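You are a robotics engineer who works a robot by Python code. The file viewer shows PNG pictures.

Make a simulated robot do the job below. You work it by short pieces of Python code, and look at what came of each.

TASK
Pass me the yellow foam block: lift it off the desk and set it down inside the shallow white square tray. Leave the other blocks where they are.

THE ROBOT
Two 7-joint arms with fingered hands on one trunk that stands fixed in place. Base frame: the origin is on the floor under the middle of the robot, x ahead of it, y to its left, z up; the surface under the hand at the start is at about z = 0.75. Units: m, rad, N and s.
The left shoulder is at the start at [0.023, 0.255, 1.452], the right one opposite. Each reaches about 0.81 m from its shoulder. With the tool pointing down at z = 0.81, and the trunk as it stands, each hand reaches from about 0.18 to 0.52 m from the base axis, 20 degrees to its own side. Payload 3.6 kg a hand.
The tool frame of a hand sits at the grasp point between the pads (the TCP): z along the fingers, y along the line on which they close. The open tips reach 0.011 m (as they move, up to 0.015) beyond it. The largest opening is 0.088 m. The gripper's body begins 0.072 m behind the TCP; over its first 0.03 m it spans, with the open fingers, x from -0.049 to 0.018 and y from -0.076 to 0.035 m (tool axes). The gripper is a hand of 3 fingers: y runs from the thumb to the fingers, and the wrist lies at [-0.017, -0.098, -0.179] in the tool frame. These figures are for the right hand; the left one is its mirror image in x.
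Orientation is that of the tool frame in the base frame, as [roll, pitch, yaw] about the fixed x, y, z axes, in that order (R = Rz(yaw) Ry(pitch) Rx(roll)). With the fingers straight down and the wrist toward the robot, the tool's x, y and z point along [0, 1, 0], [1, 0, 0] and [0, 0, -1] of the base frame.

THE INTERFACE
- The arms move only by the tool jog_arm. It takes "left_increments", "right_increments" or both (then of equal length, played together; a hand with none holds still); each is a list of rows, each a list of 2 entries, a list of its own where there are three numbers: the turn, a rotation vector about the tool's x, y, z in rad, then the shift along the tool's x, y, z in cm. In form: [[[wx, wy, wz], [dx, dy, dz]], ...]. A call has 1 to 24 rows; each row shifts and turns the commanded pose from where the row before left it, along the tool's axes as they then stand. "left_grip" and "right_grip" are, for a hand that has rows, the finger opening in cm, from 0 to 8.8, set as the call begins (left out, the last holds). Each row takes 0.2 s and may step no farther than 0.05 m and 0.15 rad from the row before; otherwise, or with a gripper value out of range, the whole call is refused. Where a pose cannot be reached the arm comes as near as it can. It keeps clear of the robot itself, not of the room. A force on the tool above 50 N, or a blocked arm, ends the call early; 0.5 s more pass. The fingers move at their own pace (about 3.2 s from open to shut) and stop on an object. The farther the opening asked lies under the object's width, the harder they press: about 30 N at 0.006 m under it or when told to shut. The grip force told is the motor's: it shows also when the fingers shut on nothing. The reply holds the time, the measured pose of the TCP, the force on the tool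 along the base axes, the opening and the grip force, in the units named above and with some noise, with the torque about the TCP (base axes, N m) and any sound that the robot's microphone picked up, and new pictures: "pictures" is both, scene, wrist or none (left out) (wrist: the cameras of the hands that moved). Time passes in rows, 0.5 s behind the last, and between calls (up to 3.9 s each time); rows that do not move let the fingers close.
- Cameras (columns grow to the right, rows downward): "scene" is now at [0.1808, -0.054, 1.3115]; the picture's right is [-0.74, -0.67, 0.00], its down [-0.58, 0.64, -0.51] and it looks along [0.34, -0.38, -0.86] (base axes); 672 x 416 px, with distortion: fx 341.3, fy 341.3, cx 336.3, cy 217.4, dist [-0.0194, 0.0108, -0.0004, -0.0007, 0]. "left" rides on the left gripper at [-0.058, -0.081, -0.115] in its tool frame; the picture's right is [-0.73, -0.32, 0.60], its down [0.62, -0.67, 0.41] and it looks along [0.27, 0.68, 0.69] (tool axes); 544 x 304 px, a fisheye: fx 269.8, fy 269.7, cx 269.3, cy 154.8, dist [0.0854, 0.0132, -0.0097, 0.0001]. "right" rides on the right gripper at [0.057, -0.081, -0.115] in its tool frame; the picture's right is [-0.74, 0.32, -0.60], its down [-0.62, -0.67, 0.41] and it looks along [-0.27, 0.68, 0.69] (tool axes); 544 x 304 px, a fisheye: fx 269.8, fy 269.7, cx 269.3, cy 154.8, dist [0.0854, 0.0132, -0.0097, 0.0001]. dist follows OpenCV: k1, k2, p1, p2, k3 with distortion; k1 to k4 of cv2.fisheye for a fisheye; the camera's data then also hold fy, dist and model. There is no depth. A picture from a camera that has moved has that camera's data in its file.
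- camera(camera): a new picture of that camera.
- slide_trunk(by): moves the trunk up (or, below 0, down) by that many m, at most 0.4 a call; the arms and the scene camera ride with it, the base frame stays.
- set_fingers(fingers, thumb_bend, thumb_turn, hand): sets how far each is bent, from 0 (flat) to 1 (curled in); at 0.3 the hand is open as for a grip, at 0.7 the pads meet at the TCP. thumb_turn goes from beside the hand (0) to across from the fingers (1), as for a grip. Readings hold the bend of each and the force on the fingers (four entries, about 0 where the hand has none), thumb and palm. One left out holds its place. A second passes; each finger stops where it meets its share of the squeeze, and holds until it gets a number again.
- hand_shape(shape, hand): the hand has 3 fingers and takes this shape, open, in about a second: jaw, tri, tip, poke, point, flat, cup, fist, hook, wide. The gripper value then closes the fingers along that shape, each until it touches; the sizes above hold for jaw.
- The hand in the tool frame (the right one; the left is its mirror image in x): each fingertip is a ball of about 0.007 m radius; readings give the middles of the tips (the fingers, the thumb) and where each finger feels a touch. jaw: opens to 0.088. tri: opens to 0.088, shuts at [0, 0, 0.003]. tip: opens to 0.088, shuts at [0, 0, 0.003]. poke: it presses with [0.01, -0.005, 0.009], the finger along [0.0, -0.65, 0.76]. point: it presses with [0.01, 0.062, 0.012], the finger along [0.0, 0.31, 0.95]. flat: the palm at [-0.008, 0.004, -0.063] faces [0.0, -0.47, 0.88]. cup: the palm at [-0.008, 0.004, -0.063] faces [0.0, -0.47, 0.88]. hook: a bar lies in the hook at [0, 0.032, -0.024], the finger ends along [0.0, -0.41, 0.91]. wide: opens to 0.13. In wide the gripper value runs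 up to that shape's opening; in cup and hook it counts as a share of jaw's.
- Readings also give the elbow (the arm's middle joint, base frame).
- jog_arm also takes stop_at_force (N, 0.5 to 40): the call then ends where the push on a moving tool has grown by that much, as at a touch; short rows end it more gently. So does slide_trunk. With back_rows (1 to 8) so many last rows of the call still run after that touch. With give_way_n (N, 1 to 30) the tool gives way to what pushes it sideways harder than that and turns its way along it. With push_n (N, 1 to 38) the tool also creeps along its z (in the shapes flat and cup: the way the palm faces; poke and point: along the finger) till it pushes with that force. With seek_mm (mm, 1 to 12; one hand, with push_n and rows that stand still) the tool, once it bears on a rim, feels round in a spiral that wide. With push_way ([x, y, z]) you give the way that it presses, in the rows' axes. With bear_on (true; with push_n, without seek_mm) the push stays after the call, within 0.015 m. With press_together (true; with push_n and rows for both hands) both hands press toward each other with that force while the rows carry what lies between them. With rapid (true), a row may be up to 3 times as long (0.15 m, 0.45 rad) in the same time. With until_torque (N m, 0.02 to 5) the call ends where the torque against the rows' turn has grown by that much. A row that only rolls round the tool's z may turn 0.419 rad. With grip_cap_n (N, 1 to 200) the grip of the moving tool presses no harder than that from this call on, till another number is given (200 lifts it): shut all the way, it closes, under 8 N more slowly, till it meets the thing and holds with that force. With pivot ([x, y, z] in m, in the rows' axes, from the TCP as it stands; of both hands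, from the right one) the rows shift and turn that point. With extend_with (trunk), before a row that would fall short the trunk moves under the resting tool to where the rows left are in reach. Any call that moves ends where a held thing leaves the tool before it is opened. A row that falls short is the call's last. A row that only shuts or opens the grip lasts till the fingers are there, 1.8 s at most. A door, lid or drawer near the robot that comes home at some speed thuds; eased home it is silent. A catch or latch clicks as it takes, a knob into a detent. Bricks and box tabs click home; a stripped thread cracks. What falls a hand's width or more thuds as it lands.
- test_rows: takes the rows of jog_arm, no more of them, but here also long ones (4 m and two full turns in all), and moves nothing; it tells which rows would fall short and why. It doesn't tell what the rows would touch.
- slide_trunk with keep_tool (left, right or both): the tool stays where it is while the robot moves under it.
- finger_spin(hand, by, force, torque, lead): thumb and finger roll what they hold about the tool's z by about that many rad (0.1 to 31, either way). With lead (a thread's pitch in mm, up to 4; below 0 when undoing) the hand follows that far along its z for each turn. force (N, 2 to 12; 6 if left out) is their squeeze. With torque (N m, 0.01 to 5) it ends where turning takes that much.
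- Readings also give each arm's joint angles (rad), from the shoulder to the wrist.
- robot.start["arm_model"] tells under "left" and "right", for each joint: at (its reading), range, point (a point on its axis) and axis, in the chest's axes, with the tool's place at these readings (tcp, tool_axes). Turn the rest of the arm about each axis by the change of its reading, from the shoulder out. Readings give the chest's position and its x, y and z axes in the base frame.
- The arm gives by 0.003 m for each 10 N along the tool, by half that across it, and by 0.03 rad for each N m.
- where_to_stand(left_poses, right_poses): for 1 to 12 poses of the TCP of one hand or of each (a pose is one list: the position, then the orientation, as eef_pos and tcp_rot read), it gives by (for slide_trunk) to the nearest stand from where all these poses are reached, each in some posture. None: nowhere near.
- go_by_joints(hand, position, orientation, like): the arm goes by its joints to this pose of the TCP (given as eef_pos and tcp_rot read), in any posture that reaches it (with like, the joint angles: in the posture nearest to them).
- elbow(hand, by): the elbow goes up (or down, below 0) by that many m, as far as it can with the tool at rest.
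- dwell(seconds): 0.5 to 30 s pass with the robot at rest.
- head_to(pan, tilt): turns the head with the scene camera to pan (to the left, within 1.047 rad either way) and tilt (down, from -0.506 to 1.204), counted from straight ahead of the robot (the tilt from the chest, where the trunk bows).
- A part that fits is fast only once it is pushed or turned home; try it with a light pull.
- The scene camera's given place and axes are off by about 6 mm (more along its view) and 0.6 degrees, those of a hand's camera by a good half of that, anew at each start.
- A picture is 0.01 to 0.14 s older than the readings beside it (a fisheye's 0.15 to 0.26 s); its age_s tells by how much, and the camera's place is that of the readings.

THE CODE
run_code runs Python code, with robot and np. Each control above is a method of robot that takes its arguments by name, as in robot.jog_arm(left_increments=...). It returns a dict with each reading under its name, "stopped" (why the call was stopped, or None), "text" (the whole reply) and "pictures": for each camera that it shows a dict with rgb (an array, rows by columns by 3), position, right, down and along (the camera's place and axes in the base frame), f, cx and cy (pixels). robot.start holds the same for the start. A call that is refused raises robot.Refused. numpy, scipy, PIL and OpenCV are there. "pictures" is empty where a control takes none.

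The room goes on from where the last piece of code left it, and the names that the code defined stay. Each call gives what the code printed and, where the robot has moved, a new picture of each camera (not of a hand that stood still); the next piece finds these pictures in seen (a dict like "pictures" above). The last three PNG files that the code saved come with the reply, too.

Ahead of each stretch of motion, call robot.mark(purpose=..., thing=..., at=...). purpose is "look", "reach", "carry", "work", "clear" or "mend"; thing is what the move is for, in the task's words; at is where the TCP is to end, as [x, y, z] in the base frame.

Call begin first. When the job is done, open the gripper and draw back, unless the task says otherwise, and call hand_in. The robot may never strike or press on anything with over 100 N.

Request:
begin()

```text
The code runs in /workdir/runs/start0.
clock: 0.0
left_eef_pos: [0.2843, -0.0357, 0.9674]
left_tcp_rot: [-3.139, -0.002, 1.57]
left_force: [-0.6, 0.0, 0.4]
left_torque: [-0.01, 0.01, -0.01]
left_gripper_width: 0.0876
left_gripper_force: 0.1
left_shape: jaw
left_bend: [0.3, 0.3, 0.97]
left_finger forces: [0.0, 0.1, 0.0, 0.1, 0.0, 0.0]
left_fingertips: [[-0.0096, 0.0503, 0.0027], [0.0099, 0.0507, 0.0029], [0.0001, -0.0514, 0.0015]]
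left_joint angles: [0.08, 0.042, -1.115, 1.703, -0.497, -1.415, 1.134]
left_elbow: [0.057, 0.2387, 1.1397]
right_eef_pos: [0.3688, -0.4082, 1.0315]
right_tcp_rot: [-3.14, 0.0, 1.572]
right_force: [-0.4, 0.4, -0.7]
right_torque: [-0.02, -0.02, 0.02]
right_gripper_width: 0.0876
right_gripper_force: 0.1
right_shape: jaw
right_bend: [0.3, 0.3, 0.97]
right_finger forces: [0.0, 0.0, 0.1, 0.1, 0.0, 0.1]
right_fingertips: [[0.0094, 0.051, 0.003], [-0.0101, 0.0511, 0.0033], [-0.0004, -0.0508, 0.0003]]
right_joint angles: [-0.232, 1.087, -0.25, 1.958, 0.527, -0.78, 0.675]
right_elbow: [0.0144, -0.529, 1.299]
trunk travel left (down, up): [-0.593, 0.164]
chest position: [0.004, -0.0028, 1.4514]
chest axes: [[1.0, 0.0002, -0.0077], [-0.0002, 1.0, 0.0013], [0.0077, -0.0013, 1.0]]
head pan, tilt: [-0.836, 1.035]
at 0 s; pictures: scene, right, left
```

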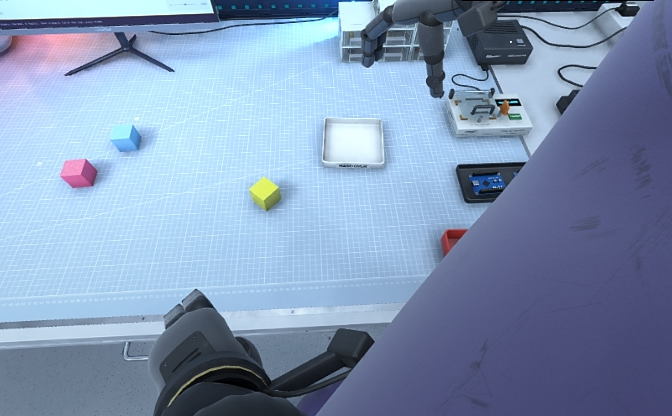

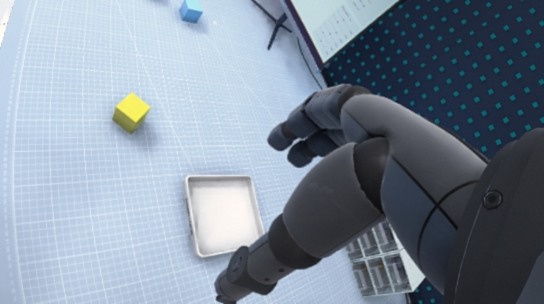

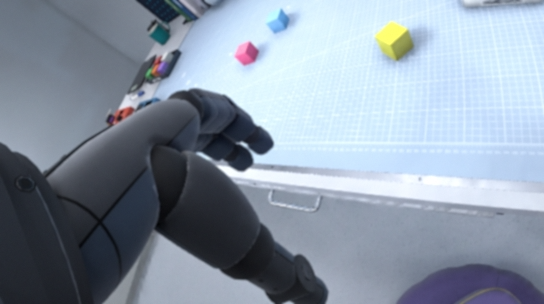

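```python
from PIL import Image
import cv2
s=robot.start
print(s.keys())
for k,p in s['pictures'].items():
    print(k,{a:b for a,b in p.items() if a!='rgb'})
    Image.fromarray(p['rgb']).save(f'{k}0.png')
print(s['arm_model'])
p=s['pictures']['scene']['rgb']
Image.fromarray(p[100:230,230:400]).resize((1360,1040),Image.BICUBIC).save('a.png')
p=s['pictures']['right']['rgb']
Image.fromarray(p[80:270,100:290]).resize((1140,1140),Image.BICUBIC).save('b.png')
p=s['pictures']['left']['rgb']
Image.fromarray(p[0:80,360:440]).resize((960,960),Image.BICUBIC).save('c.png')
```

```text
dict_keys(['stopped', 'text', 'clock', 'left_eef_pos', 'left_tcp_rot', 'left_force', 'left_torque', 'left_gripper_width', 'left_gripper_force', 'left_shape', 'left_bend', 'left_finger forces', 'left_fingertips', 'left_joint angles', 'left_elbow', 'right_eef_pos', 'right_tcp_rot', 'right_force', 'right_torque', 'right_gripper_width', 'right_gripper_force', 'right_shape', 'right_bend', 'right_finger forces', 'right_fingertips', 'right_joint angles', 'right_elbow', 'trunk travel left (down, up)', 'chest position', 'chest axes', 'head pan, tilt', 'pictures', 'arm_model'])
scene {'position': array([ 0.1808, -0.054 ,  1.3115]), 'right': array([-0.7421, -0.6702,  0.    ]), 'down': array([-0.5767,  0.6385, -0.5096]), 'along': array([ 0.3415, -0.3782, -0.8604]), 'f': 341.3, 'cx': 336.3, 'cy': 217.4, 'fy': 341.3, 'dist': array([-0.0194,  0.0108, -0.0004, -0.0007,  0.    ]), 'model': 'radial', 'age_s': 0.028}
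right {'position': array([ 0.2903, -0.3515,  1.1466]), 'right': array([ 0.3208, -0.7344,  0.5981]), 'down': array([-0.6646, -0.6244, -0.4105]), 'along': array([ 0.6749, -0.2658, -0.6884]), 'f': 269.8, 'cx': 269.3, 'cy': 154.8, 'fy': 269.7, 'dist': array([ 0.0854,  0.0132, -0.0097,  0.0001]), 'model': 'fisheye', 'age_s': 0.176}
left {'position': array([ 0.2025, -0.0941,  1.0853]), 'right': array([-0.3181, -0.7341, -0.6   ]), 'down': array([-0.6676,  0.6227, -0.408 ]), 'along': array([ 0.6731,  0.2707, -0.6882]), 'f': 269.8, 'cx': 269.3, 'cy': 154.8, 'fy': 269.7, 'dist': array([ 0.0854,  0.0132, -0.0097,  0.0001]), 'model': 'fisheye', 'age_s': 0.157}
{'left': {'at': [0.07976, 0.04154, -1.11614, 1.70292, -0.49777, -1.41476, 1.13464], 'range': [[-1.15192, 2.96706], [-0.40143, 2.56563], [-2.56563, 2.56563], [0.03491, 2.51327], [-2.86234, 2.86234], [-2.00713, 2.00713], [-3.00197, 3.00197]], 'point': [[0.0182, 0.1885, 0.0006], [0.0182, 0.2566, 0.0005], [0.0257, 0.2603, -0.0928], [0.0562, 0.2429, -0.3103], [0.0996, 0.1581, -0.327], [0.183, -0.0172, -0.3014], [0.2165, -0.0172, -0.3451]], 'axis': [[0.0, -1.0, 0.0013], [0.9967, 0.0001, 0.0809], [-0.0808, -0.0402, 0.9959], [-0.894, -0.4389, -0.0903], [-0.4263, 0.8951, -0.1309], [-0.7195, -0.4231, -0.5507], [-0.6079, 0.0002, 0.794]], 'slides': [False, False, False, False, False, False, False], 'tcp': [0.2822, -0.034, -0.4796], 'tool_axes': [[-0.0005, 1.0, -0.0006], [1.0, 0.0005, 0.0076], [0.0076, -0.0006, -1.0]]}, 'right': {'at': [-0.23213, 1.08821, -0.24871, 1.95913, 0.52674, -0.78051, 0.67597], 'range': [[-1.15192, 2.96706], [-0.40143, 2.56563], [-2.56563, 2.56563], [0.03491, 2.51327], [-2.86234, 2.86234], [-2.00713, 2.00713], [-3.00197, 3.00197]], 'point': [[0.0182, -0.1846, 0.0011], [0.0182, -0.2527, 0.0011], [0.0082, -0.3356, -0.041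], [0.0111, -0.5259, -0.1521], [0.098, -0.5079, -0.1904], [0.2679, -0.4216, -0.2357], [0.3013, -0.4217, -0.2794]], 'axis': [[0.0, -1.0, 0.0013], [-0.9735, 0.0003, 0.2289], [-0.1062, -0.8864, -0.4506], [0.4361, -0.4488, 0.78], [0.8673, 0.4408, -0.2313], [0.4977, -0.7788, 0.3819], [0.6079, -0.0008, -0.794]], 'slides': [False, False, False, False, False, False, False], 'tcp': [0.367, -0.4051, -0.4139], 'tool_axes': [[-0.0011, 1.0, -0.0019], [1.0, 0.0012, 0.0077], [0.0077, -0.0019, -1.0]]}}
at 0 s; pictures: a.png, b.png, c.png
```

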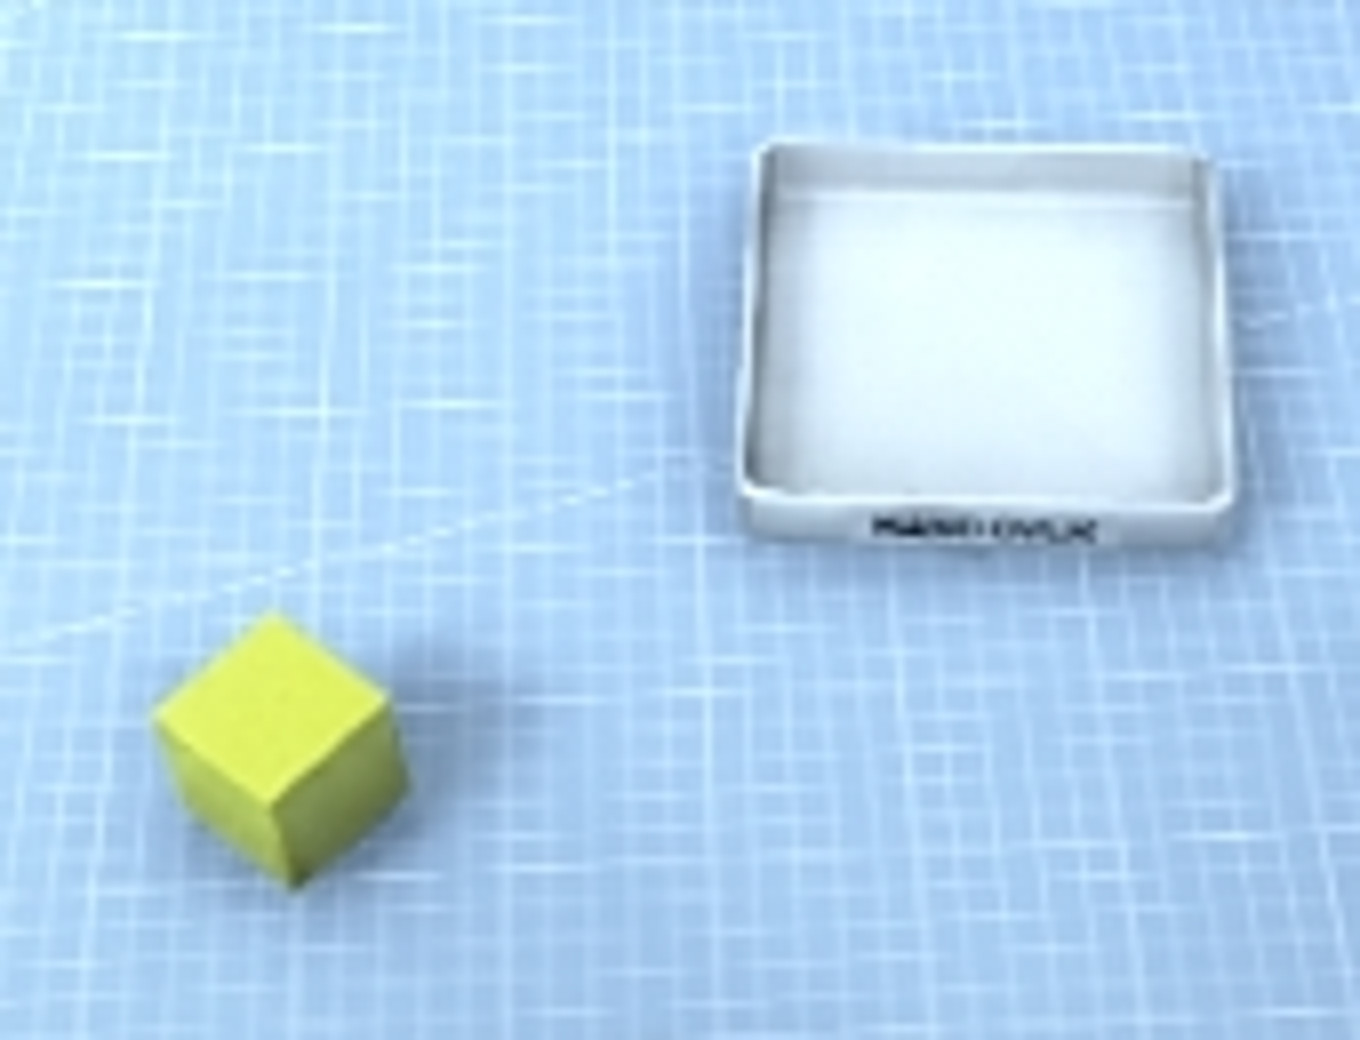

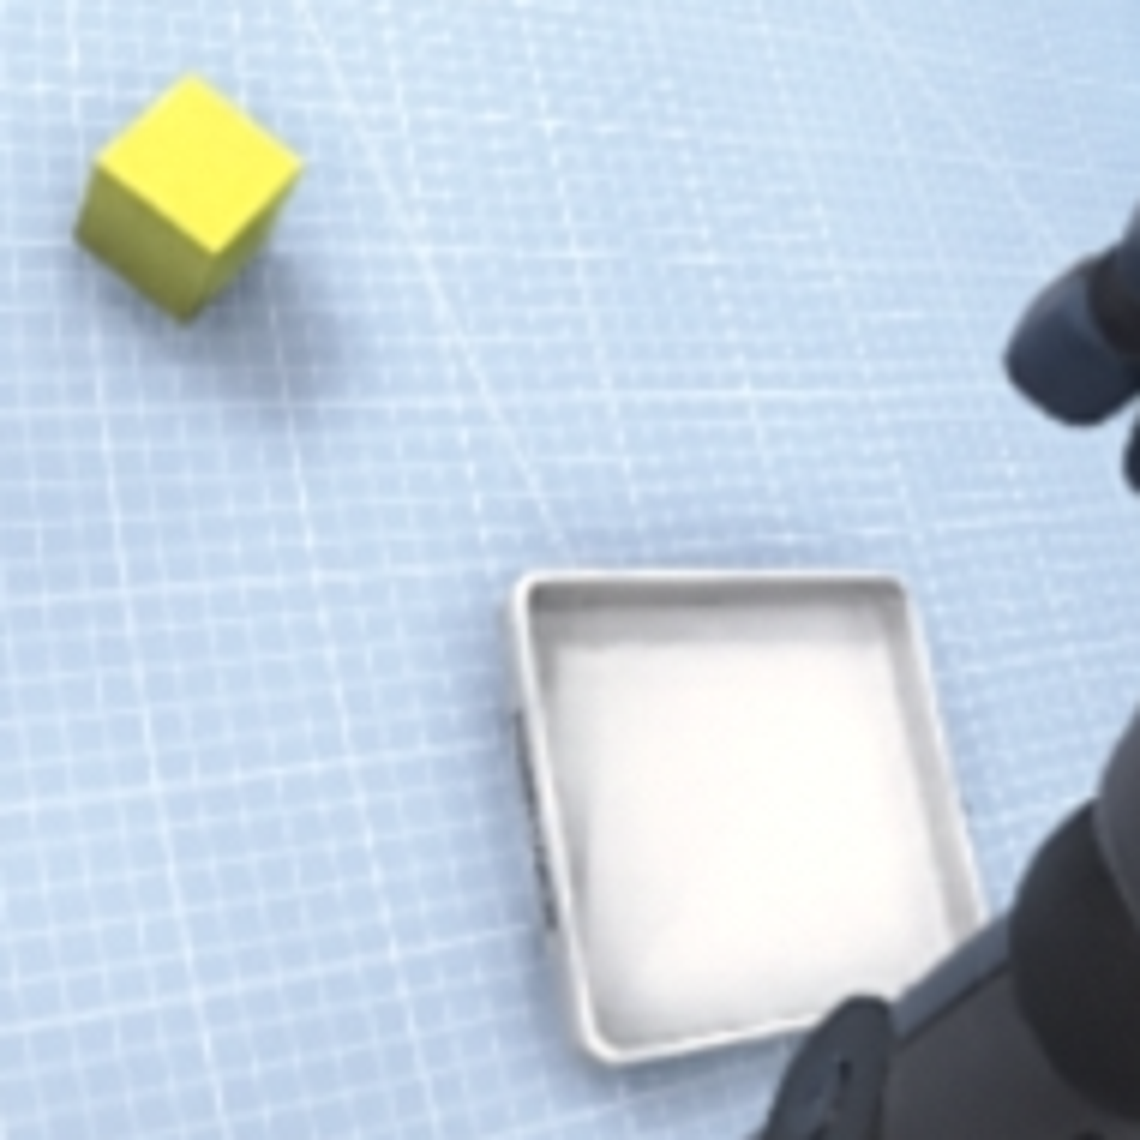

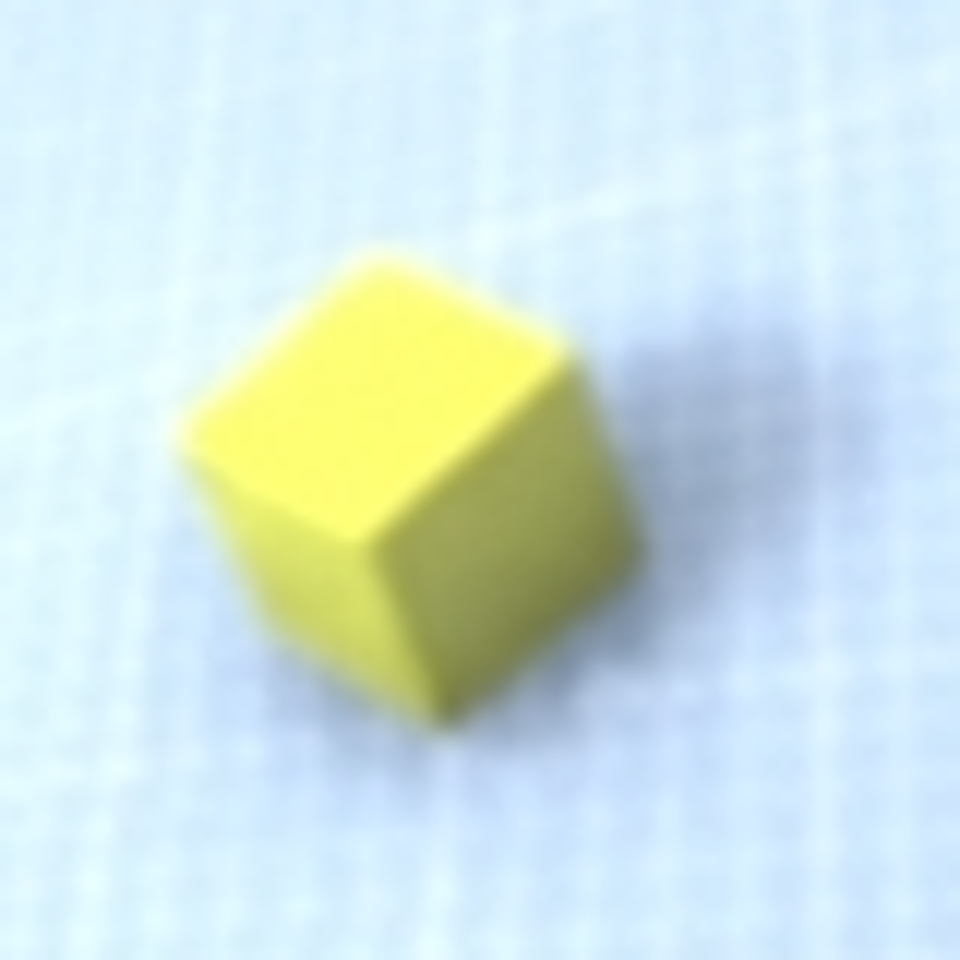

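```python
from scipy.spatial.transform import Rotation as Rot
from scipy.optimize import least_squares
np.set_printoptions(precision=4,suppress=True)
def Kof(p): return np.array([[p['f'],0,p['cx']],[0,p.get('fy',p['f']),p['cy']],[0,0,1.]])
def Rof(p): return np.stack([p['right'],p['down'],p['along']],1)
def ray(p,uv):
    a=np.array(uv,float).reshape(1,1,2)
    if p['model']=='fisheye': n=cv2.fisheye.undistortPoints(a,Kof(p),np.array(p['dist']))[0,0]
    else: n=cv2.undistortPoints(a,Kof(p),np.array(p['dist']))[0,0]
    d=Rof(p)@np.array([n[0],n[1],1]); return np.array(p['position']),d/np.linalg.norm(d)
def proj(p,X):
    X=np.atleast_2d(X); c=(X-p['position'])@Rof(p)
    if p['model']=='fisheye': return cv2.fisheye.projectPoints(c.reshape(-1,1,3),np.zeros(3),np.zeros(3),Kof(p),np.array(p['dist']))[0].reshape(-1,2)
    return cv2.projectPoints(c.reshape(-1,1,3),np.zeros(3),np.zeros(3),Kof(p),np.array(p['dist']))[0].reshape(-1,2)
def onz(p,uv,z):
    o,d=ray(p,uv); return o+d*(z-o[2])/d[2]
def tri(rs):
    A=sum(np.eye(3)-np.outer(d,d) for o,d in rs); b=sum((np.eye(3)-np.outer(d,d))@o for o,d in rs)
    X=np.linalg.solve(A,b); return X,[float(np.linalg.norm(np.cross(X-o,d)).round(4)) for o,d in rs]
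P=s['pictures']
cs=lambda u,v:(230+(u+.5)/8-.5,100+(v+.5)/8-.5)
cr=lambda u,v:(100+(u+.5)/6-.5,80+(v+.5)/6-.5)
cl=lambda u,v:(360+(u+.5)/12-.5,(v+.5)/12-.5)
S=[cs(277,610),cs(391,701),cs(271,806),cs(152,716),cs(293,893),cs(412,785)]
L=[cl(385,245),cl(572,352),cl(368,545),cl(172,435),cl(445,738),cl(648,562)]
Rr=[cr(303,163),cr(215,254),cr(97,163),cr(192,72),cr(74,235),cr(185,325)]
for a,b,c in zip(S,L,Rr):
    print(tri([ray(P['scene'],a),ray(P['left'],b),ray(P['right'],c)]), tri([ray(P['left'],b),ray(P['right'],c)]))
print('tray')
for a,c in [(cs(762,145),cr(905,572)),(cs(742,497),cr(517,575)),(cs(1232,505),cr(595,1062))]:
    print(tri([ray(P['scene'],a),ray(P['right'],c)]))
for z in (0.76,0.77,0.78):
    print([onz(P['scene'],cs(*u),z) for u in [(762,145),(742,497),(1232,505),(1210,150)]])
```

```text
(array([ 0.5588, -0.2703,  0.7788]), [0.0065, 0.0062, 0.0004]) (array([ 0.5524, -0.2728,  0.7852]), [0.0014, 0.0014])
(array([ 0.5204, -0.2711,  0.7761]), [0.0061, 0.0056, 0.0006]) (array([ 0.5156, -0.2735,  0.7819]), [0.0011, 0.0011])
(array([ 0.5199, -0.2319,  0.7742]), [0.0061, 0.0058, 0.0003]) (array([ 0.5146, -0.2348,  0.7803]), [0.0013, 0.0013])
(array([ 0.5604, -0.2297,  0.7754]), [0.006, 0.0058, 0.0003]) (array([ 0.5546, -0.2328,  0.7817]), [0.0012, 0.0012])
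(array([ 0.521 , -0.231 ,  0.7351]), [0.0064, 0.0064, 0.0001]) (array([ 0.5152, -0.2341,  0.7422]), [0.0018, 0.0018])
(array([ 0.5212, -0.2715,  0.7361]), [0.0057, 0.0057, 0.0]) (array([ 0.516 , -0.2735,  0.7419]), [0.0018, 0.0018])
tray
(array([ 0.6126, -0.4912,  0.7386]), [0.0006, 0.0006])
(array([ 0.5224, -0.3878,  0.7413]), [0.0003, 0.0003])
(array([ 0.4219, -0.4762,  0.7386]), [0.0024, 0.0024])
[array([ 0.5957, -0.4745,  0.76  ]), array([ 0.5115, -0.3769,  0.76  ]), array([ 0.4153, -0.4602,  0.76  ]), array([ 0.5   , -0.5585,  0.76  ])]
[array([ 0.5882, -0.4669,  0.77  ]), array([ 0.5055, -0.371 ,  0.77  ]), array([ 0.4111, -0.4529,  0.77  ]), array([ 0.4942, -0.5493,  0.77  ])]
[array([ 0.5807, -0.4593,  0.78  ]), array([ 0.4995, -0.3652,  0.78  ]), array([ 0.4068, -0.4455,  0.78  ]), array([ 0.4884, -0.5402,  0.78  ])]
at 0 s; pictures: none, as the robot has not moved
```

```python
for uv in [(0,345),(200,335),(400,322),(0,325),(400,305)]:
    print('edge',onz(P['scene'],uv,0.75))
def ori(yaw,lean=0):
    R=Rot.from_euler('z',yaw)*Rot.from_euler('xyz',[np.pi,0,np.pi/2])*Rot.from_euler('x',lean)
    return R
for yaw,yaw2 in [(0,0),(0,-0.85),(-1.57,-0.85)]:
    poses=[[0.533,-0.25,0.77,*ori(yaw).as_euler('xyz')],[0.533,-0.25,0.86,*ori(yaw).as_euler('xyz')],[0.50,-0.46,0.775,*ori(yaw2).as_euler('xyz')],[0.50,-0.46,0.88,*ori(yaw2).as_euler('xyz')]]
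    r=robot.where_to_stand(right_poses=[[float(x) for x in p] for p in poses])
    print(yaw,yaw2,r['text'])
p=P['scene']['rgb']
Image.fromarray(p[0:110,330:500]).resize((1360,880),Image.BICUBIC).save('a.png')
im=Image.new('RGB',(1400,1400))
im.paste(Image.fromarray(p[115:195,55:150]).resize((760,640),Image.BICUBIC),(0,0))
im.paste(Image.fromarray(P['left']['rgb'][0:75,225:300]).resize((600,600),Image.BICUBIC),(780,0))
im.paste(Image.fromarray(P['right']['rgb'][0:40,140:220]).resize((640,320),Image.BICUBIC),(0,700))
im.paste(Image.fromarray(p[280:350,150:230]).resize((640,560),Image.BICUBIC),(700,700))
im.save('b.png')
```

```text
edge [0.6396 0.2272 0.75  ]
edge [0.4187 0.0064 0.75  ]
edge [ 0.1947 -0.2237  0.75  ]
edge [0.6718 0.2148 0.75  ]
edge [ 0.2115 -0.2462  0.75  ]
0 0 by: -0.3
0 -0.85 by: -0.3
-1.57 -0.85 by: -0.4
at 0 s; pictures: scene, a.png, b.png
```

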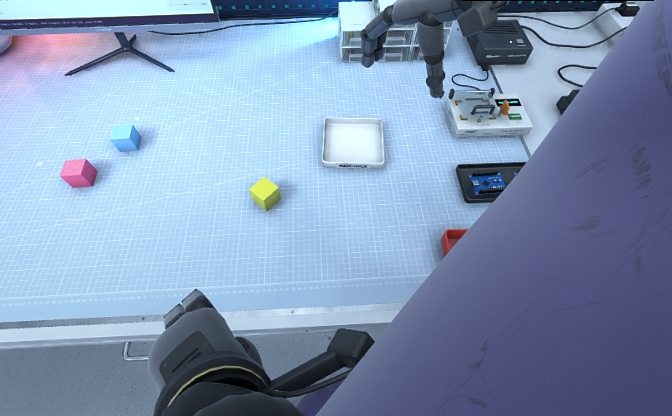

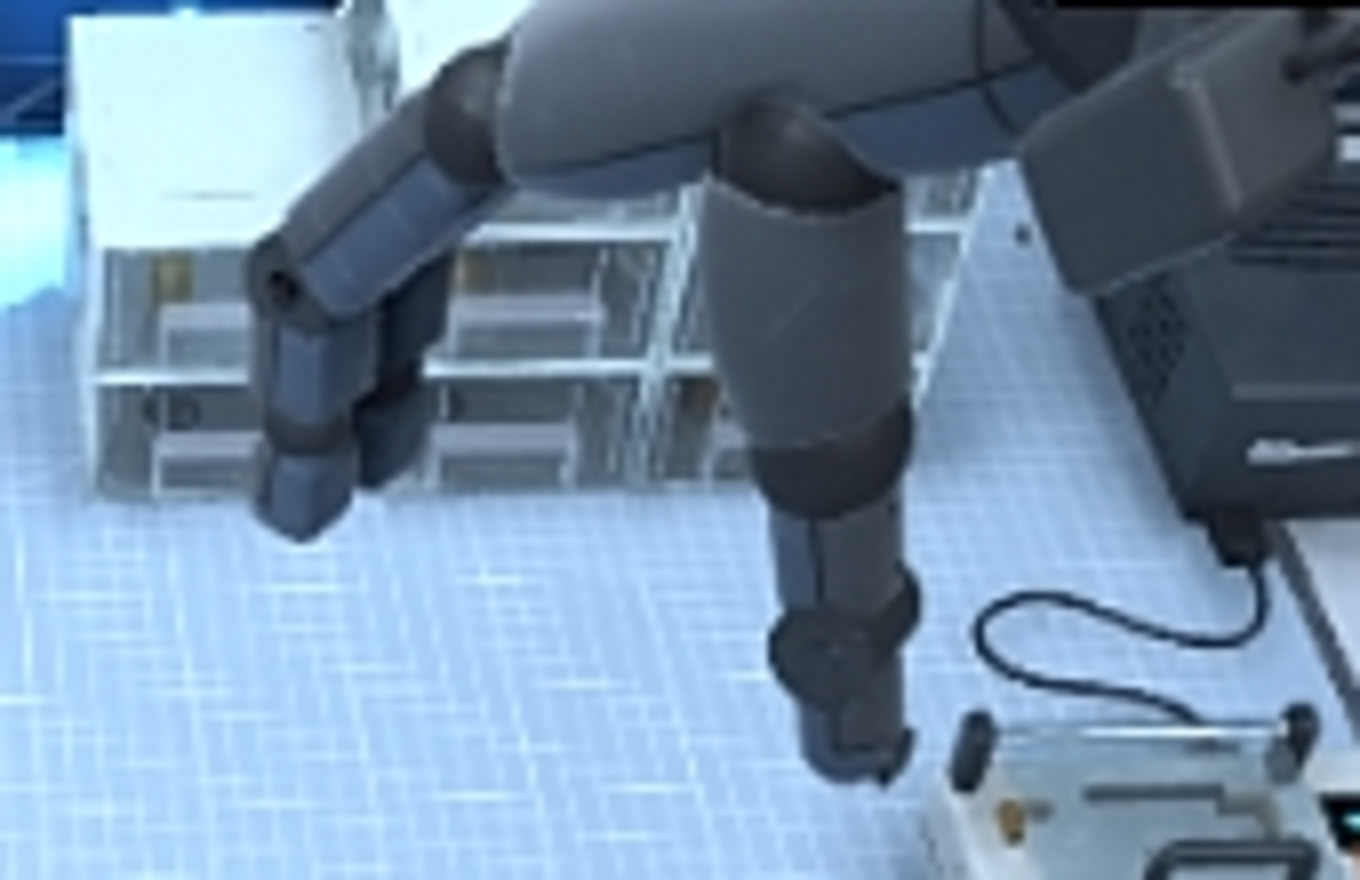

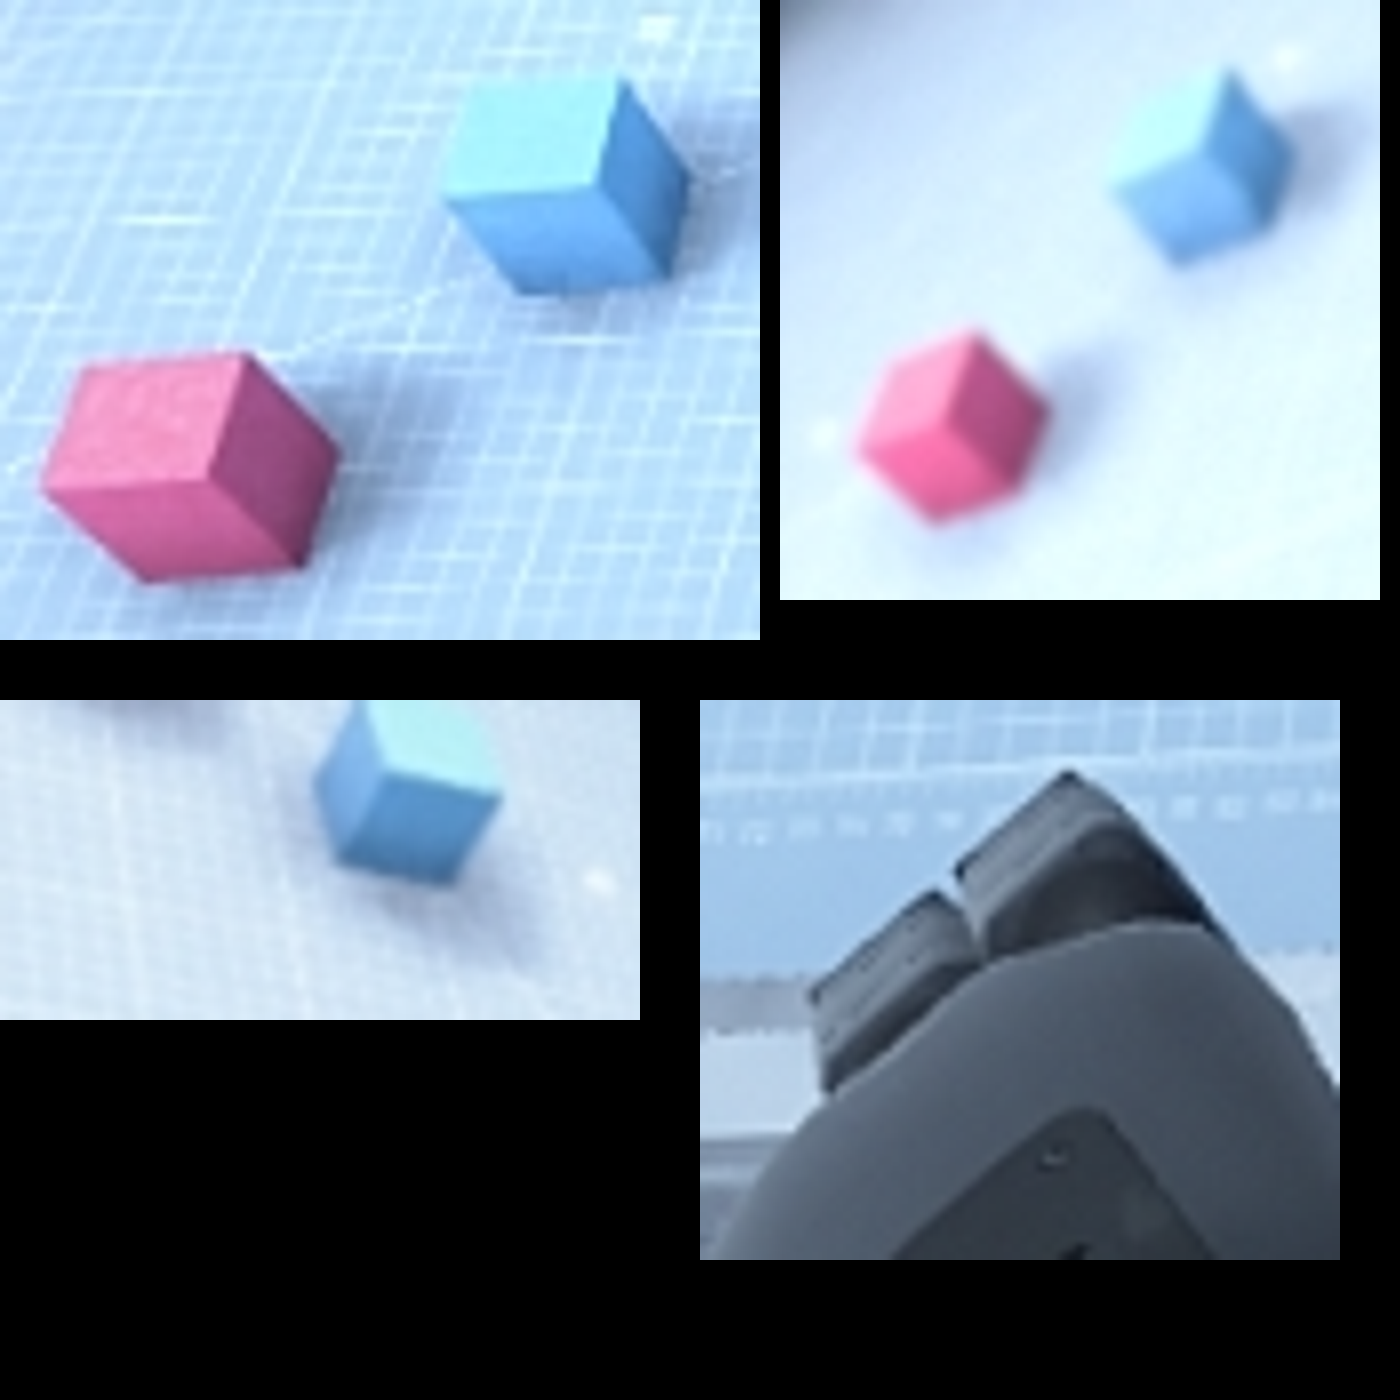

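```python
c2s=lambda u,v:(55+(u+.5)/8-.5,115+(v+.5)/8-.5)
c2l=lambda u,v:(225+(u-780+.5)/8-.5,(v+.5)/8-.5)
c2r=lambda u,v:(140+(u+.5)/8-.5,(v-700+.5)/8-.5)
c3s=lambda u,v:(330+(u+.5)/8-.5,(v+.5)/8-.5)
def adj(p,e):
    q=dict(p); R=Rof(p); R2=R@Rot.from_rotvec(e[3:]).as_matrix()
    q['position']=p['position']+R@e[:3]; q['right'],q['down'],q['along']=R2.T; return q
views={'s0':('scene',P['scene']),'l0':('left',P['left']),'r0':('right',P['right'])}
cubeobs=[]
corn=[(1,-1,1),(-1,-1,1),(-1,1,1),(1,1,1),(-1,1,0),(-1,-1,0)]
for v,LL in (('s0',S),('l0',L),('r0',Rr)):
    for c,uv in zip(corn,LL): cubeobs.append((v,c,uv))
# level: 0 desk, 1 cube top, 2 tray rim
pts=[(1,{'s0':c2s(597,184),'l0':c2l(1200,152),'r0':c2r(386,771)}),
(1,{'s0':c2s(625,76),'l0':c2l(1232,62),'r0':c2r(504,793)}),
(0,{'s0':c2s(668,281),'l0':c2l(1270,228),'r0':c2r(338,862)}),
(0,{'s0':c2s(691,178),'l0':c2l(1297,147),'r0':c2r(454,886)}),
(0,{'s0':c2s(520,295),'l0':c2l(1178,270),'r0':c2r(312,780)}),
(0,{'s0':c2s(655,27),'l0':c2l(1288,58),'r0':c2r(598,880)}),
(1,{'s0':c2s(208,477),'l0':c2l(945,428)}),(1,{'s0':c2s(247,350),'l0':c2l(977,325)}),(1,{'s0':c2s(40,488),'l0':c2l(853,455)}),
(0,{'s0':c2s(305,569),'l0':c2l(1020,492)}),(0,{'s0':c2s(143,584),'l0':c2l(935,527)}),(0,{'s0':c2s(341,452),'l0':c2l(1053,408)}),
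(2,{'s0':cs(765,148),'r0':cr(900,577)}),(2,{'s0':cs(746,493),'r0':cr(522,580)}),(2,{'s0':cs(1228,502),'r0':cr(600,1055)}),(2,{'s0':cs(1208,154)})]
Rt=Rot.from_euler('xyz',s['right_tcp_rot']).as_matrix(); tips=np.array(s['right_eef_pos'])+np.array(s['right_fingertips'])@Rt.T
print(proj(P['scene'],tips),c3s(305,495),c3s(855,740))
def cubept(c,cx,cy,yaw,a,z0):
    R=Rot.from_euler('z',yaw).as_matrix(); return np.array([cx,cy,z0])+R@np.array([c[0]*a/2,c[1]*a/2,c[2]*a])
def res(x):
    E={'scene':x[0:6],'left':x[6:12],'right':x[12:18]}; cx,cy,yaw,a,z0,h=x[18:24]
    V={k:adj(p,E[n]) for k,(n,p) in views.items()}
    r=[E['scene']/np.array([.004,.004,.007,.007,.007,.007]),E['left']/np.array([.0025,.0025,.004,.004,.004,.004]),E['right']/np.array([.0025,.0025,.004,.004,.004,.004]),[(z0-.75)/.006]]
    for v,c,uv in cubeobs: r.append((proj(V[v],cubept(c,cx,cy,yaw,a,z0))[0]-uv)/.5)
    for i,(lv,ob) in enumerate(pts):
        X=np.array([x[24+2*i],x[25+2*i],z0+[0,a,h][lv]])
        for v,uv in ob.items(): r.append((proj(V[v],X)[0]-uv)/.6)
    r.append((proj(V['s0'],tips[0])[0]-c3s(305,495))/2.5); r.append((proj(V['s0'],tips[2])[0]-c3s(855,740))/2.5)
    return np.concatenate(r)
x0=np.r_[np.zeros(18),.533,-.25,0,.04,.75,.02,np.concatenate([onz(P['scene'],ob['s0'],.76)[:2] for lv,ob in pts])]
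o=least_squares(res,x0,x_scale=.01); X=o.x
sd=np.sqrt(np.diag(np.linalg.inv(o.jac.T@o.jac)))
print(2*o.cost,len(o.fun),X[:18].reshape(3,6),X[18:24],sd[18:24]); T=X[-8:].reshape(4,2); print(T,T.mean(0),np.linalg.norm(T-np.roll(T,1,0),axis=1),np.degrees(np.arctan2(*(T[0]-T[1])[::-1])))
def fk(q,hand='right'):
    m=s['arm_model'][hand]; R=np.eye(3); t=np.zeros(3); js=[]
    for i in range(7):
        Ri=Rot.from_rotvec(np.array(m['axis'][i])*(q[i]-m['at'][i])).as_matrix(); p=np.array(m['point'][i])
        js.append(R@p+t); t=t+R@(p-Ri@p); R=R@Ri
    return R@np.array(m['tcp'])+t,R@np.array(m['tool_axes']).T,js
def ik(pos,R,dz,q0):
    C=np.array(s['chest axes']).T; cp=np.array(s['chest position'])+[0,0,dz]; rg=np.array(s['arm_model']['right']['range'])
    def f(q):
        p,Rq,_=fk(q); return np.r_[(C@p+cp-pos)*100,Rot.from_matrix(C@Rq@R.as_matrix().T).as_rotvec()*20,(q-q0)*.05]
    o=least_squares(f,q0,bounds=(rg[:,0],rg[:,1])); return o.x,np.linalg.norm(o.fun[:6]),C@fk(o.x)[2][3]+cp
for dz in (-.1,-.13,-.15,-.18):
    for pos,yaw in (([.533,-.25,.765],0),([.5,-.46,.77],0),([.5,-.46,.77],-.4),([.5,-.46,.77],-.85)):
        print(dz,pos,yaw,*ik(np.array(pos),ori(yaw),dz,np.array(s['right_joint angles'])))
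```

```text
[[376.321   57.8789]
 [385.1586  51.5011]
 [445.6326  86.3183]] (367.6875, 61.4375) (436.4375, 92.0625)
34.75985458346306 133 [[ 0.0049 -0.0034 -0.0026  0.0007  0.009  -0.0019]
 [-0.0004 -0.0012  0.0016 -0.0016  0.0005 -0.0011]
 [-0.0005  0.0011 -0.0055 -0.0013 -0.0004  0.0012]] [ 0.5315 -0.2516  0.0291  0.0393  0.7453  0.021 ] [0.0036 0.002  0.0088 0.0005 0.0043 0.0034]
[[ 0.5856 -0.4814]
 [ 0.504  -0.3865]
 [ 0.4089 -0.4681]
 [ 0.4915 -0.5648]] [ 0.4975 -0.4752] [0.1257 0.1252 0.1254 0.1272] -49.3021661315678
-0.1 [0.533, -0.25, 0.765] 0 [ 0.5066  0.2251 -0.596   0.7382  0.2124 -0.4999  0.438 ] 0.00061377645507889 [ 0.1911 -0.3091  1.0936]
-0.1 [0.5, -0.46, 0.77] 0 [ 0.5195  0.4493 -0.2502  0.4845  1.074  -0.4521 -0.6962] 0.0027266249570131003 [ 0.1864 -0.3844  1.1183]
-0.1 [0.5, -0.46, 0.77] -0.4 [ 0.4449  0.4786 -0.436   0.6981  0.3216 -0.4677  0.5502] 0.0006500884883548008 [ 0.1662 -0.3882  1.1074]
-0.1 [0.5, -0.46, 0.77] -0.85 [ 0.486   0.3906 -0.4169  0.6706 -0.0995 -0.7197  1.2238] 0.0007526358356462024 [ 0.1811 -0.3633  1.1044]
-0.13 [0.533, -0.25, 0.765] 0 [ 0.4621  0.2909 -0.5956  0.953   0.2136 -0.6414  0.4723] 0.0003833668275899043 [ 0.1775 -0.3292  1.0601]
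-0.13 [0.5, -0.46, 0.77] 0 [ 0.431   0.5849 -0.4351  0.7861  0.964  -0.5027 -0.2975] 0.0011524461489072285 [ 0.1563 -0.4175  1.0897]
-0.13 [0.5, -0.46, 0.77] -0.4 [ 0.3772  0.5479 -0.4181  0.9209  0.3117 -0.606   0.6066] 0.00037881422843013277 [ 0.1459 -0.4079  1.0777]
-0.13 [0.5, -0.46, 0.77] -0.85 [ 0.4144  0.447  -0.3831  0.9012 -0.0513 -0.866   1.1773] 0.0004515762785573198 [ 0.1606 -0.3805  1.0702]
-0.15 [0.533, -0.25, 0.765] 0 [ 0.4465  0.3264 -0.5945  1.0646  0.222  -0.7207  0.4869] 0.00031364232282244135 [ 0.1722 -0.34    1.0402]
-0.15 [0.5, -0.46, 0.77] 0 [ 0.4018  0.646  -0.464   0.9172  0.9073 -0.5479 -0.1583] 0.0008506584015247249 [ 0.1453 -0.4328  1.0749]
-0.15 [0.5, -0.46, 0.77] -0.4 [ 0.3493  0.5877 -0.4085  1.0344  0.3191 -0.6814  0.6291] 0.00030088948927761526 [ 0.1369 -0.4188  1.0605]
-0.15 [0.5, -0.46, 0.77] -0.85 [ 0.3862  0.4799 -0.3711  1.0168 -0.0221 -0.9456  1.1586] 0.0003698077297427225 [ 0.1519 -0.3901  1.0506]
-0.18 [0.533, -0.25, 0.765] 0 [ 0.4361  0.3722 -0.5916  1.2051  0.2399 -0.8276  0.5036] 0.00025452852532092333 [ 0.1678 -0.3538  1.0125]
-0.18 [0.5, -0.46, 0.77] 0 [ 0.3707  0.7162 -0.4639  1.073   0.8534 -0.6228 -0.0286] 0.0006097665238562292 [ 0.1336 -0.4504  1.0534]
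-0.18 [0.5, -0.46, 0.77] -0.4 [ 0.3223  0.6423 -0.395   1.176   0.339  -0.7814  0.6536] 0.00023445200022794612 [ 0.1276 -0.4334  1.0366]
-0.18 [0.5, -0.46, 0.77] -0.85 [ 0.3604  0.5255 -0.358   1.1603  0.0191 -1.0517  1.1387] 0.0003017689132196811 [ 0.1432 -0.4031  1.0236]
at 0 s; pictures: none, as the robot has not moved
```

```python
cmd_p=np.array(s['right_eef_pos']); cmd_R=Rot.from_euler('xyz',s['right_tcp_rot'])
def rows_for(poses,p0,R0):
    rows=[]
    for p,R in poses:
        rows.append([[float(v) for v in (R0.inv()*R).as_rotvec()],[float(v) for v in R0.inv().apply(np.array(p)-p0)*100]]); p0,R0=np.array(p),R
    return rows
for pos,yaw in (([.532,-.252,.765],0.03),([.532,-.252,.84],0.03),([.498,-.475,.77],0),([.498,-.475,.77],-.3),([.498,-.475,.77],-.86)):
    print(pos,yaw,robot.where_to_stand(right_poses=[[*pos,*map(float,ori(yaw).as_euler('xyz'))]])['text'])
    print(robot.test_rows(right_increments=rows_for([(pos,ori(yaw))],cmd_p,cmd_R))['text'])
```

```text
[0.532, -0.252, 0.765] 0.03 by: -0.3
right hand would fall short: row 1 (row 1: the arm is stretched; short by 0.059 m and 0.0 rad; the last pose is in reach with the trunk moved by -0.15 m; with extend_with the robot looks for a place from which the rows are in reach)
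right fingertips at the last pose, as now bent (base frame): [[0.583, -0.239, 0.764], [0.583, -0.259, 0.764], [0.481, -0.252, 0.766]]
[0.532, -0.252, 0.84] 0.03 by: -0.2
every row is in reach
right fingertips at the last pose, as now bent (base frame): [[0.583, -0.239, 0.839], [0.583, -0.259, 0.839], [0.481, -0.252, 0.841]]
[0.498, -0.475, 0.77] 0 by: -0.3
right hand would fall short: row 1 (row 1: the arm is stretched; short by 0.071 m and 0.0 rad; the last pose is in reach with the trunk moved by -0.15 m; with extend_with the robot looks for a place from which the rows are in reach)
right fingertips at the last pose, as now bent (base frame): [[0.549, -0.464, 0.769], [0.549, -0.484, 0.769], [0.447, -0.474, 0.771]]
[0.498, -0.475, 0.77] -0.3 by: -0.3
right hand would fall short: row 1 (row 1: the arm is stretched; short by 0.061 m and 0.07 rad; the last pose is in reach with the trunk moved by -0.15 m; with extend_with the robot looks for a place from which the rows are in reach)
right fingertips at the last pose, as now bent (base frame): [[0.55, -0.479, 0.769], [0.544, -0.498, 0.769], [0.449, -0.459, 0.771]]
[0.498, -0.475, 0.77] -0.86 by: -0.3
right hand would fall short: row 1 (row 1: the arm is stretched; short by 0.056 m and 0.157 rad; the last pose is in reach with the trunk moved by -0.15 m; with extend_with the robot looks for a place from which the rows are in reach)
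right fingertips at the last pose, as now bent (base frame): [[0.539, -0.506, 0.769], [0.524, -0.519, 0.769], [0.465, -0.435, 0.771]]
at 0 s; pictures: scene
```

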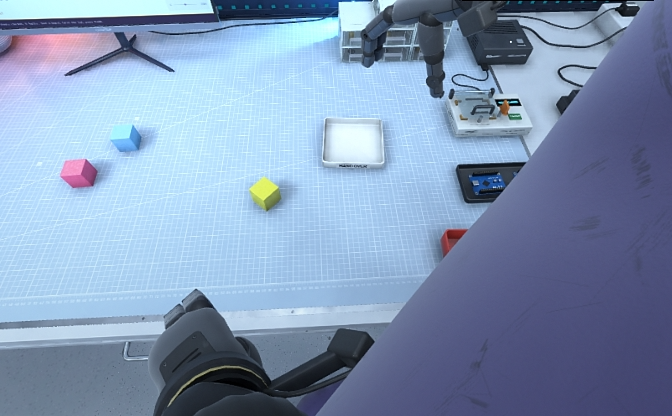

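```python
def show(r):
    print({k:r[k] for k in r if k in('stopped','clock','right_eef_pos','right_tcp_rot','right_force','right_torque','right_gripper_width','right_gripper_force','right_finger forces','right_fingertips','left_eef_pos','left_force','chest position','right_joint angles')})
def ease(t): return t*t*(3-2*t)
robot.mark(purpose='reach',thing='yellow foam block',at=[0.532,-0.252,0.825])
r=robot.slide_trunk(by=-0.15); show(r)
assert r['stopped'] is None
p0=np.array(r['right_eef_pos']); R0=Rot.from_euler('xyz',r['right_tcp_rot'])
p1=np.array([.532,-.252,.825]); R1=ori(.03)
n=9; poses=[]
for i in range(1,n+1):
    t=ease(i/n); p=p0+(p1-p0)*t; p[2]=p0[2]+(p1[2]-p0[2])*t**1.5
    poses.append((p,R0*Rot.from_rotvec((R0.inv()*R1).as_rotvec()*t)))
rows=rows_for(poses,p0,R0)
tt=robot.test_rows(right_increments=rows)['text']; print(tt)
assert 'every row' in tt
r=robot.jog_arm(right_increments=rows,right_grip=7.0); show(r)
```

```text
{'stopped': None, 'clock': 3.0, 'left_eef_pos': [0.2845, -0.0368, 0.8189], 'left_force': [0.6, 0.3, 0.5], 'right_eef_pos': [0.3692, -0.4083, 0.8819], 'right_tcp_rot': [-3.14, -0.002, 1.572], 'right_force': [0.2, -0.3, -0.1], 'right_torque': [-0.02, 0.0, 0.03], 'right_gripper_width': 0.0876, 'right_gripper_force': 0.1, 'right_finger forces': [0.0, 0.0, 0.0, 0.0, 0.1, 0.1], 'right_fingertips': [[0.0094, 0.051, 0.003], [-0.0101, 0.0511, 0.0033], [-0.0004, -0.0508, 0.0003]], 'right_joint angles': [-0.309, 1.026, -0.112, 2.0, 0.532, -0.81, 0.599], 'chest position': [0.0183, 0.0001, 1.3001]}
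every row is in reach
right fingertips at the last pose, as now bent (base frame): [[0.582, -0.239, 0.824], [0.582, -0.259, 0.824], [0.48, -0.252, 0.826]]
{'stopped': None, 'clock': 5.8, 'left_eef_pos': [0.2845, -0.0366, 0.8187], 'left_force': [0.0, 0.0, -0.6], 'right_eef_pos': [0.5312, -0.2488, 0.8257], 'right_tcp_rot': [3.139, 0.003, 1.597], 'right_force': [-0.1, -0.4, 0.1], 'right_torque': [0.03, -0.05, -0.03], 'right_gripper_width': 0.0712, 'right_gripper_force': 0.0, 'right_finger forces': [0.0, 0.1, 0.0, 0.0, 0.0, 0.0], 'right_fingertips': [[0.0101, 0.0421, 0.0029], [-0.0107, 0.0424, 0.0034], [0.0005, -0.0424, 0.0034]], 'right_joint angles': [0.401, 0.424, -0.536, 1.421, 0.253, -0.953, 0.476], 'chest position': [0.0195, -0.0014, 1.3004]}
at 6 s; pictures: scene, right, left
```

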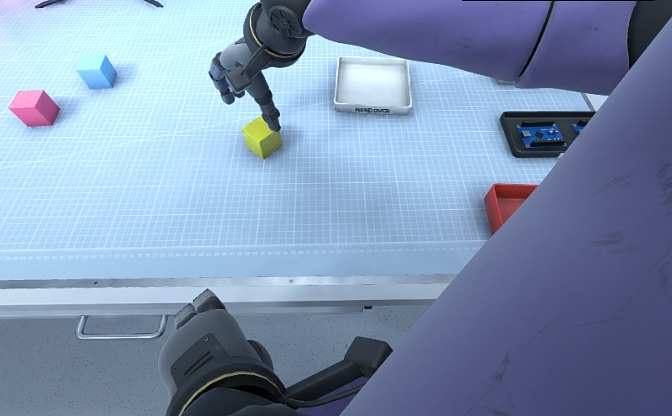

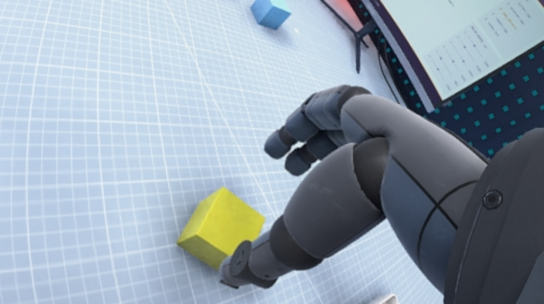

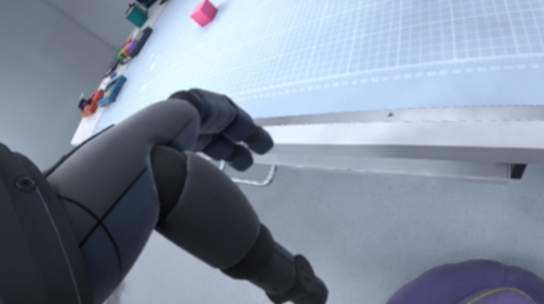

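```python
cmd_p,cmd_R=p1.copy(),R1
Q=dict(seen)
def crop(p,x0,y0,x1,y1,k,name,marks=()):
    from PIL import ImageDraw
    im=Image.fromarray(p['rgb'][y0:y1,x0:x1]).resize(((x1-x0)*k,(y1-y0)*k),Image.BICUBIC); d=ImageDraw.Draw(im)
    for u,v in marks:
        a,b=(u-x0+.5)*k-.5,(v-y0+.5)*k-.5; d.ellipse([a-3,b-3,a+3,b+3],fill='red')
    im.save(name)
allc=np.array([cubept((i,j,k),*X[18:23]) for i in(-1,1) for j in(-1,1) for k in (0,1)])
crop(Q['right'],165,175,285,295,8,'a.png',proj(adj(Q['right'],X[12:18]),allc))
crop(Q['scene'],230,45,420,170,7,'b.png',proj(adj(Q['scene'],X[0:6]),np.r_[allc,np.c_[T,np.full(4,X[22]+X[23])]]))
```

```text
at 6 s; pictures: a.png, b.png
```

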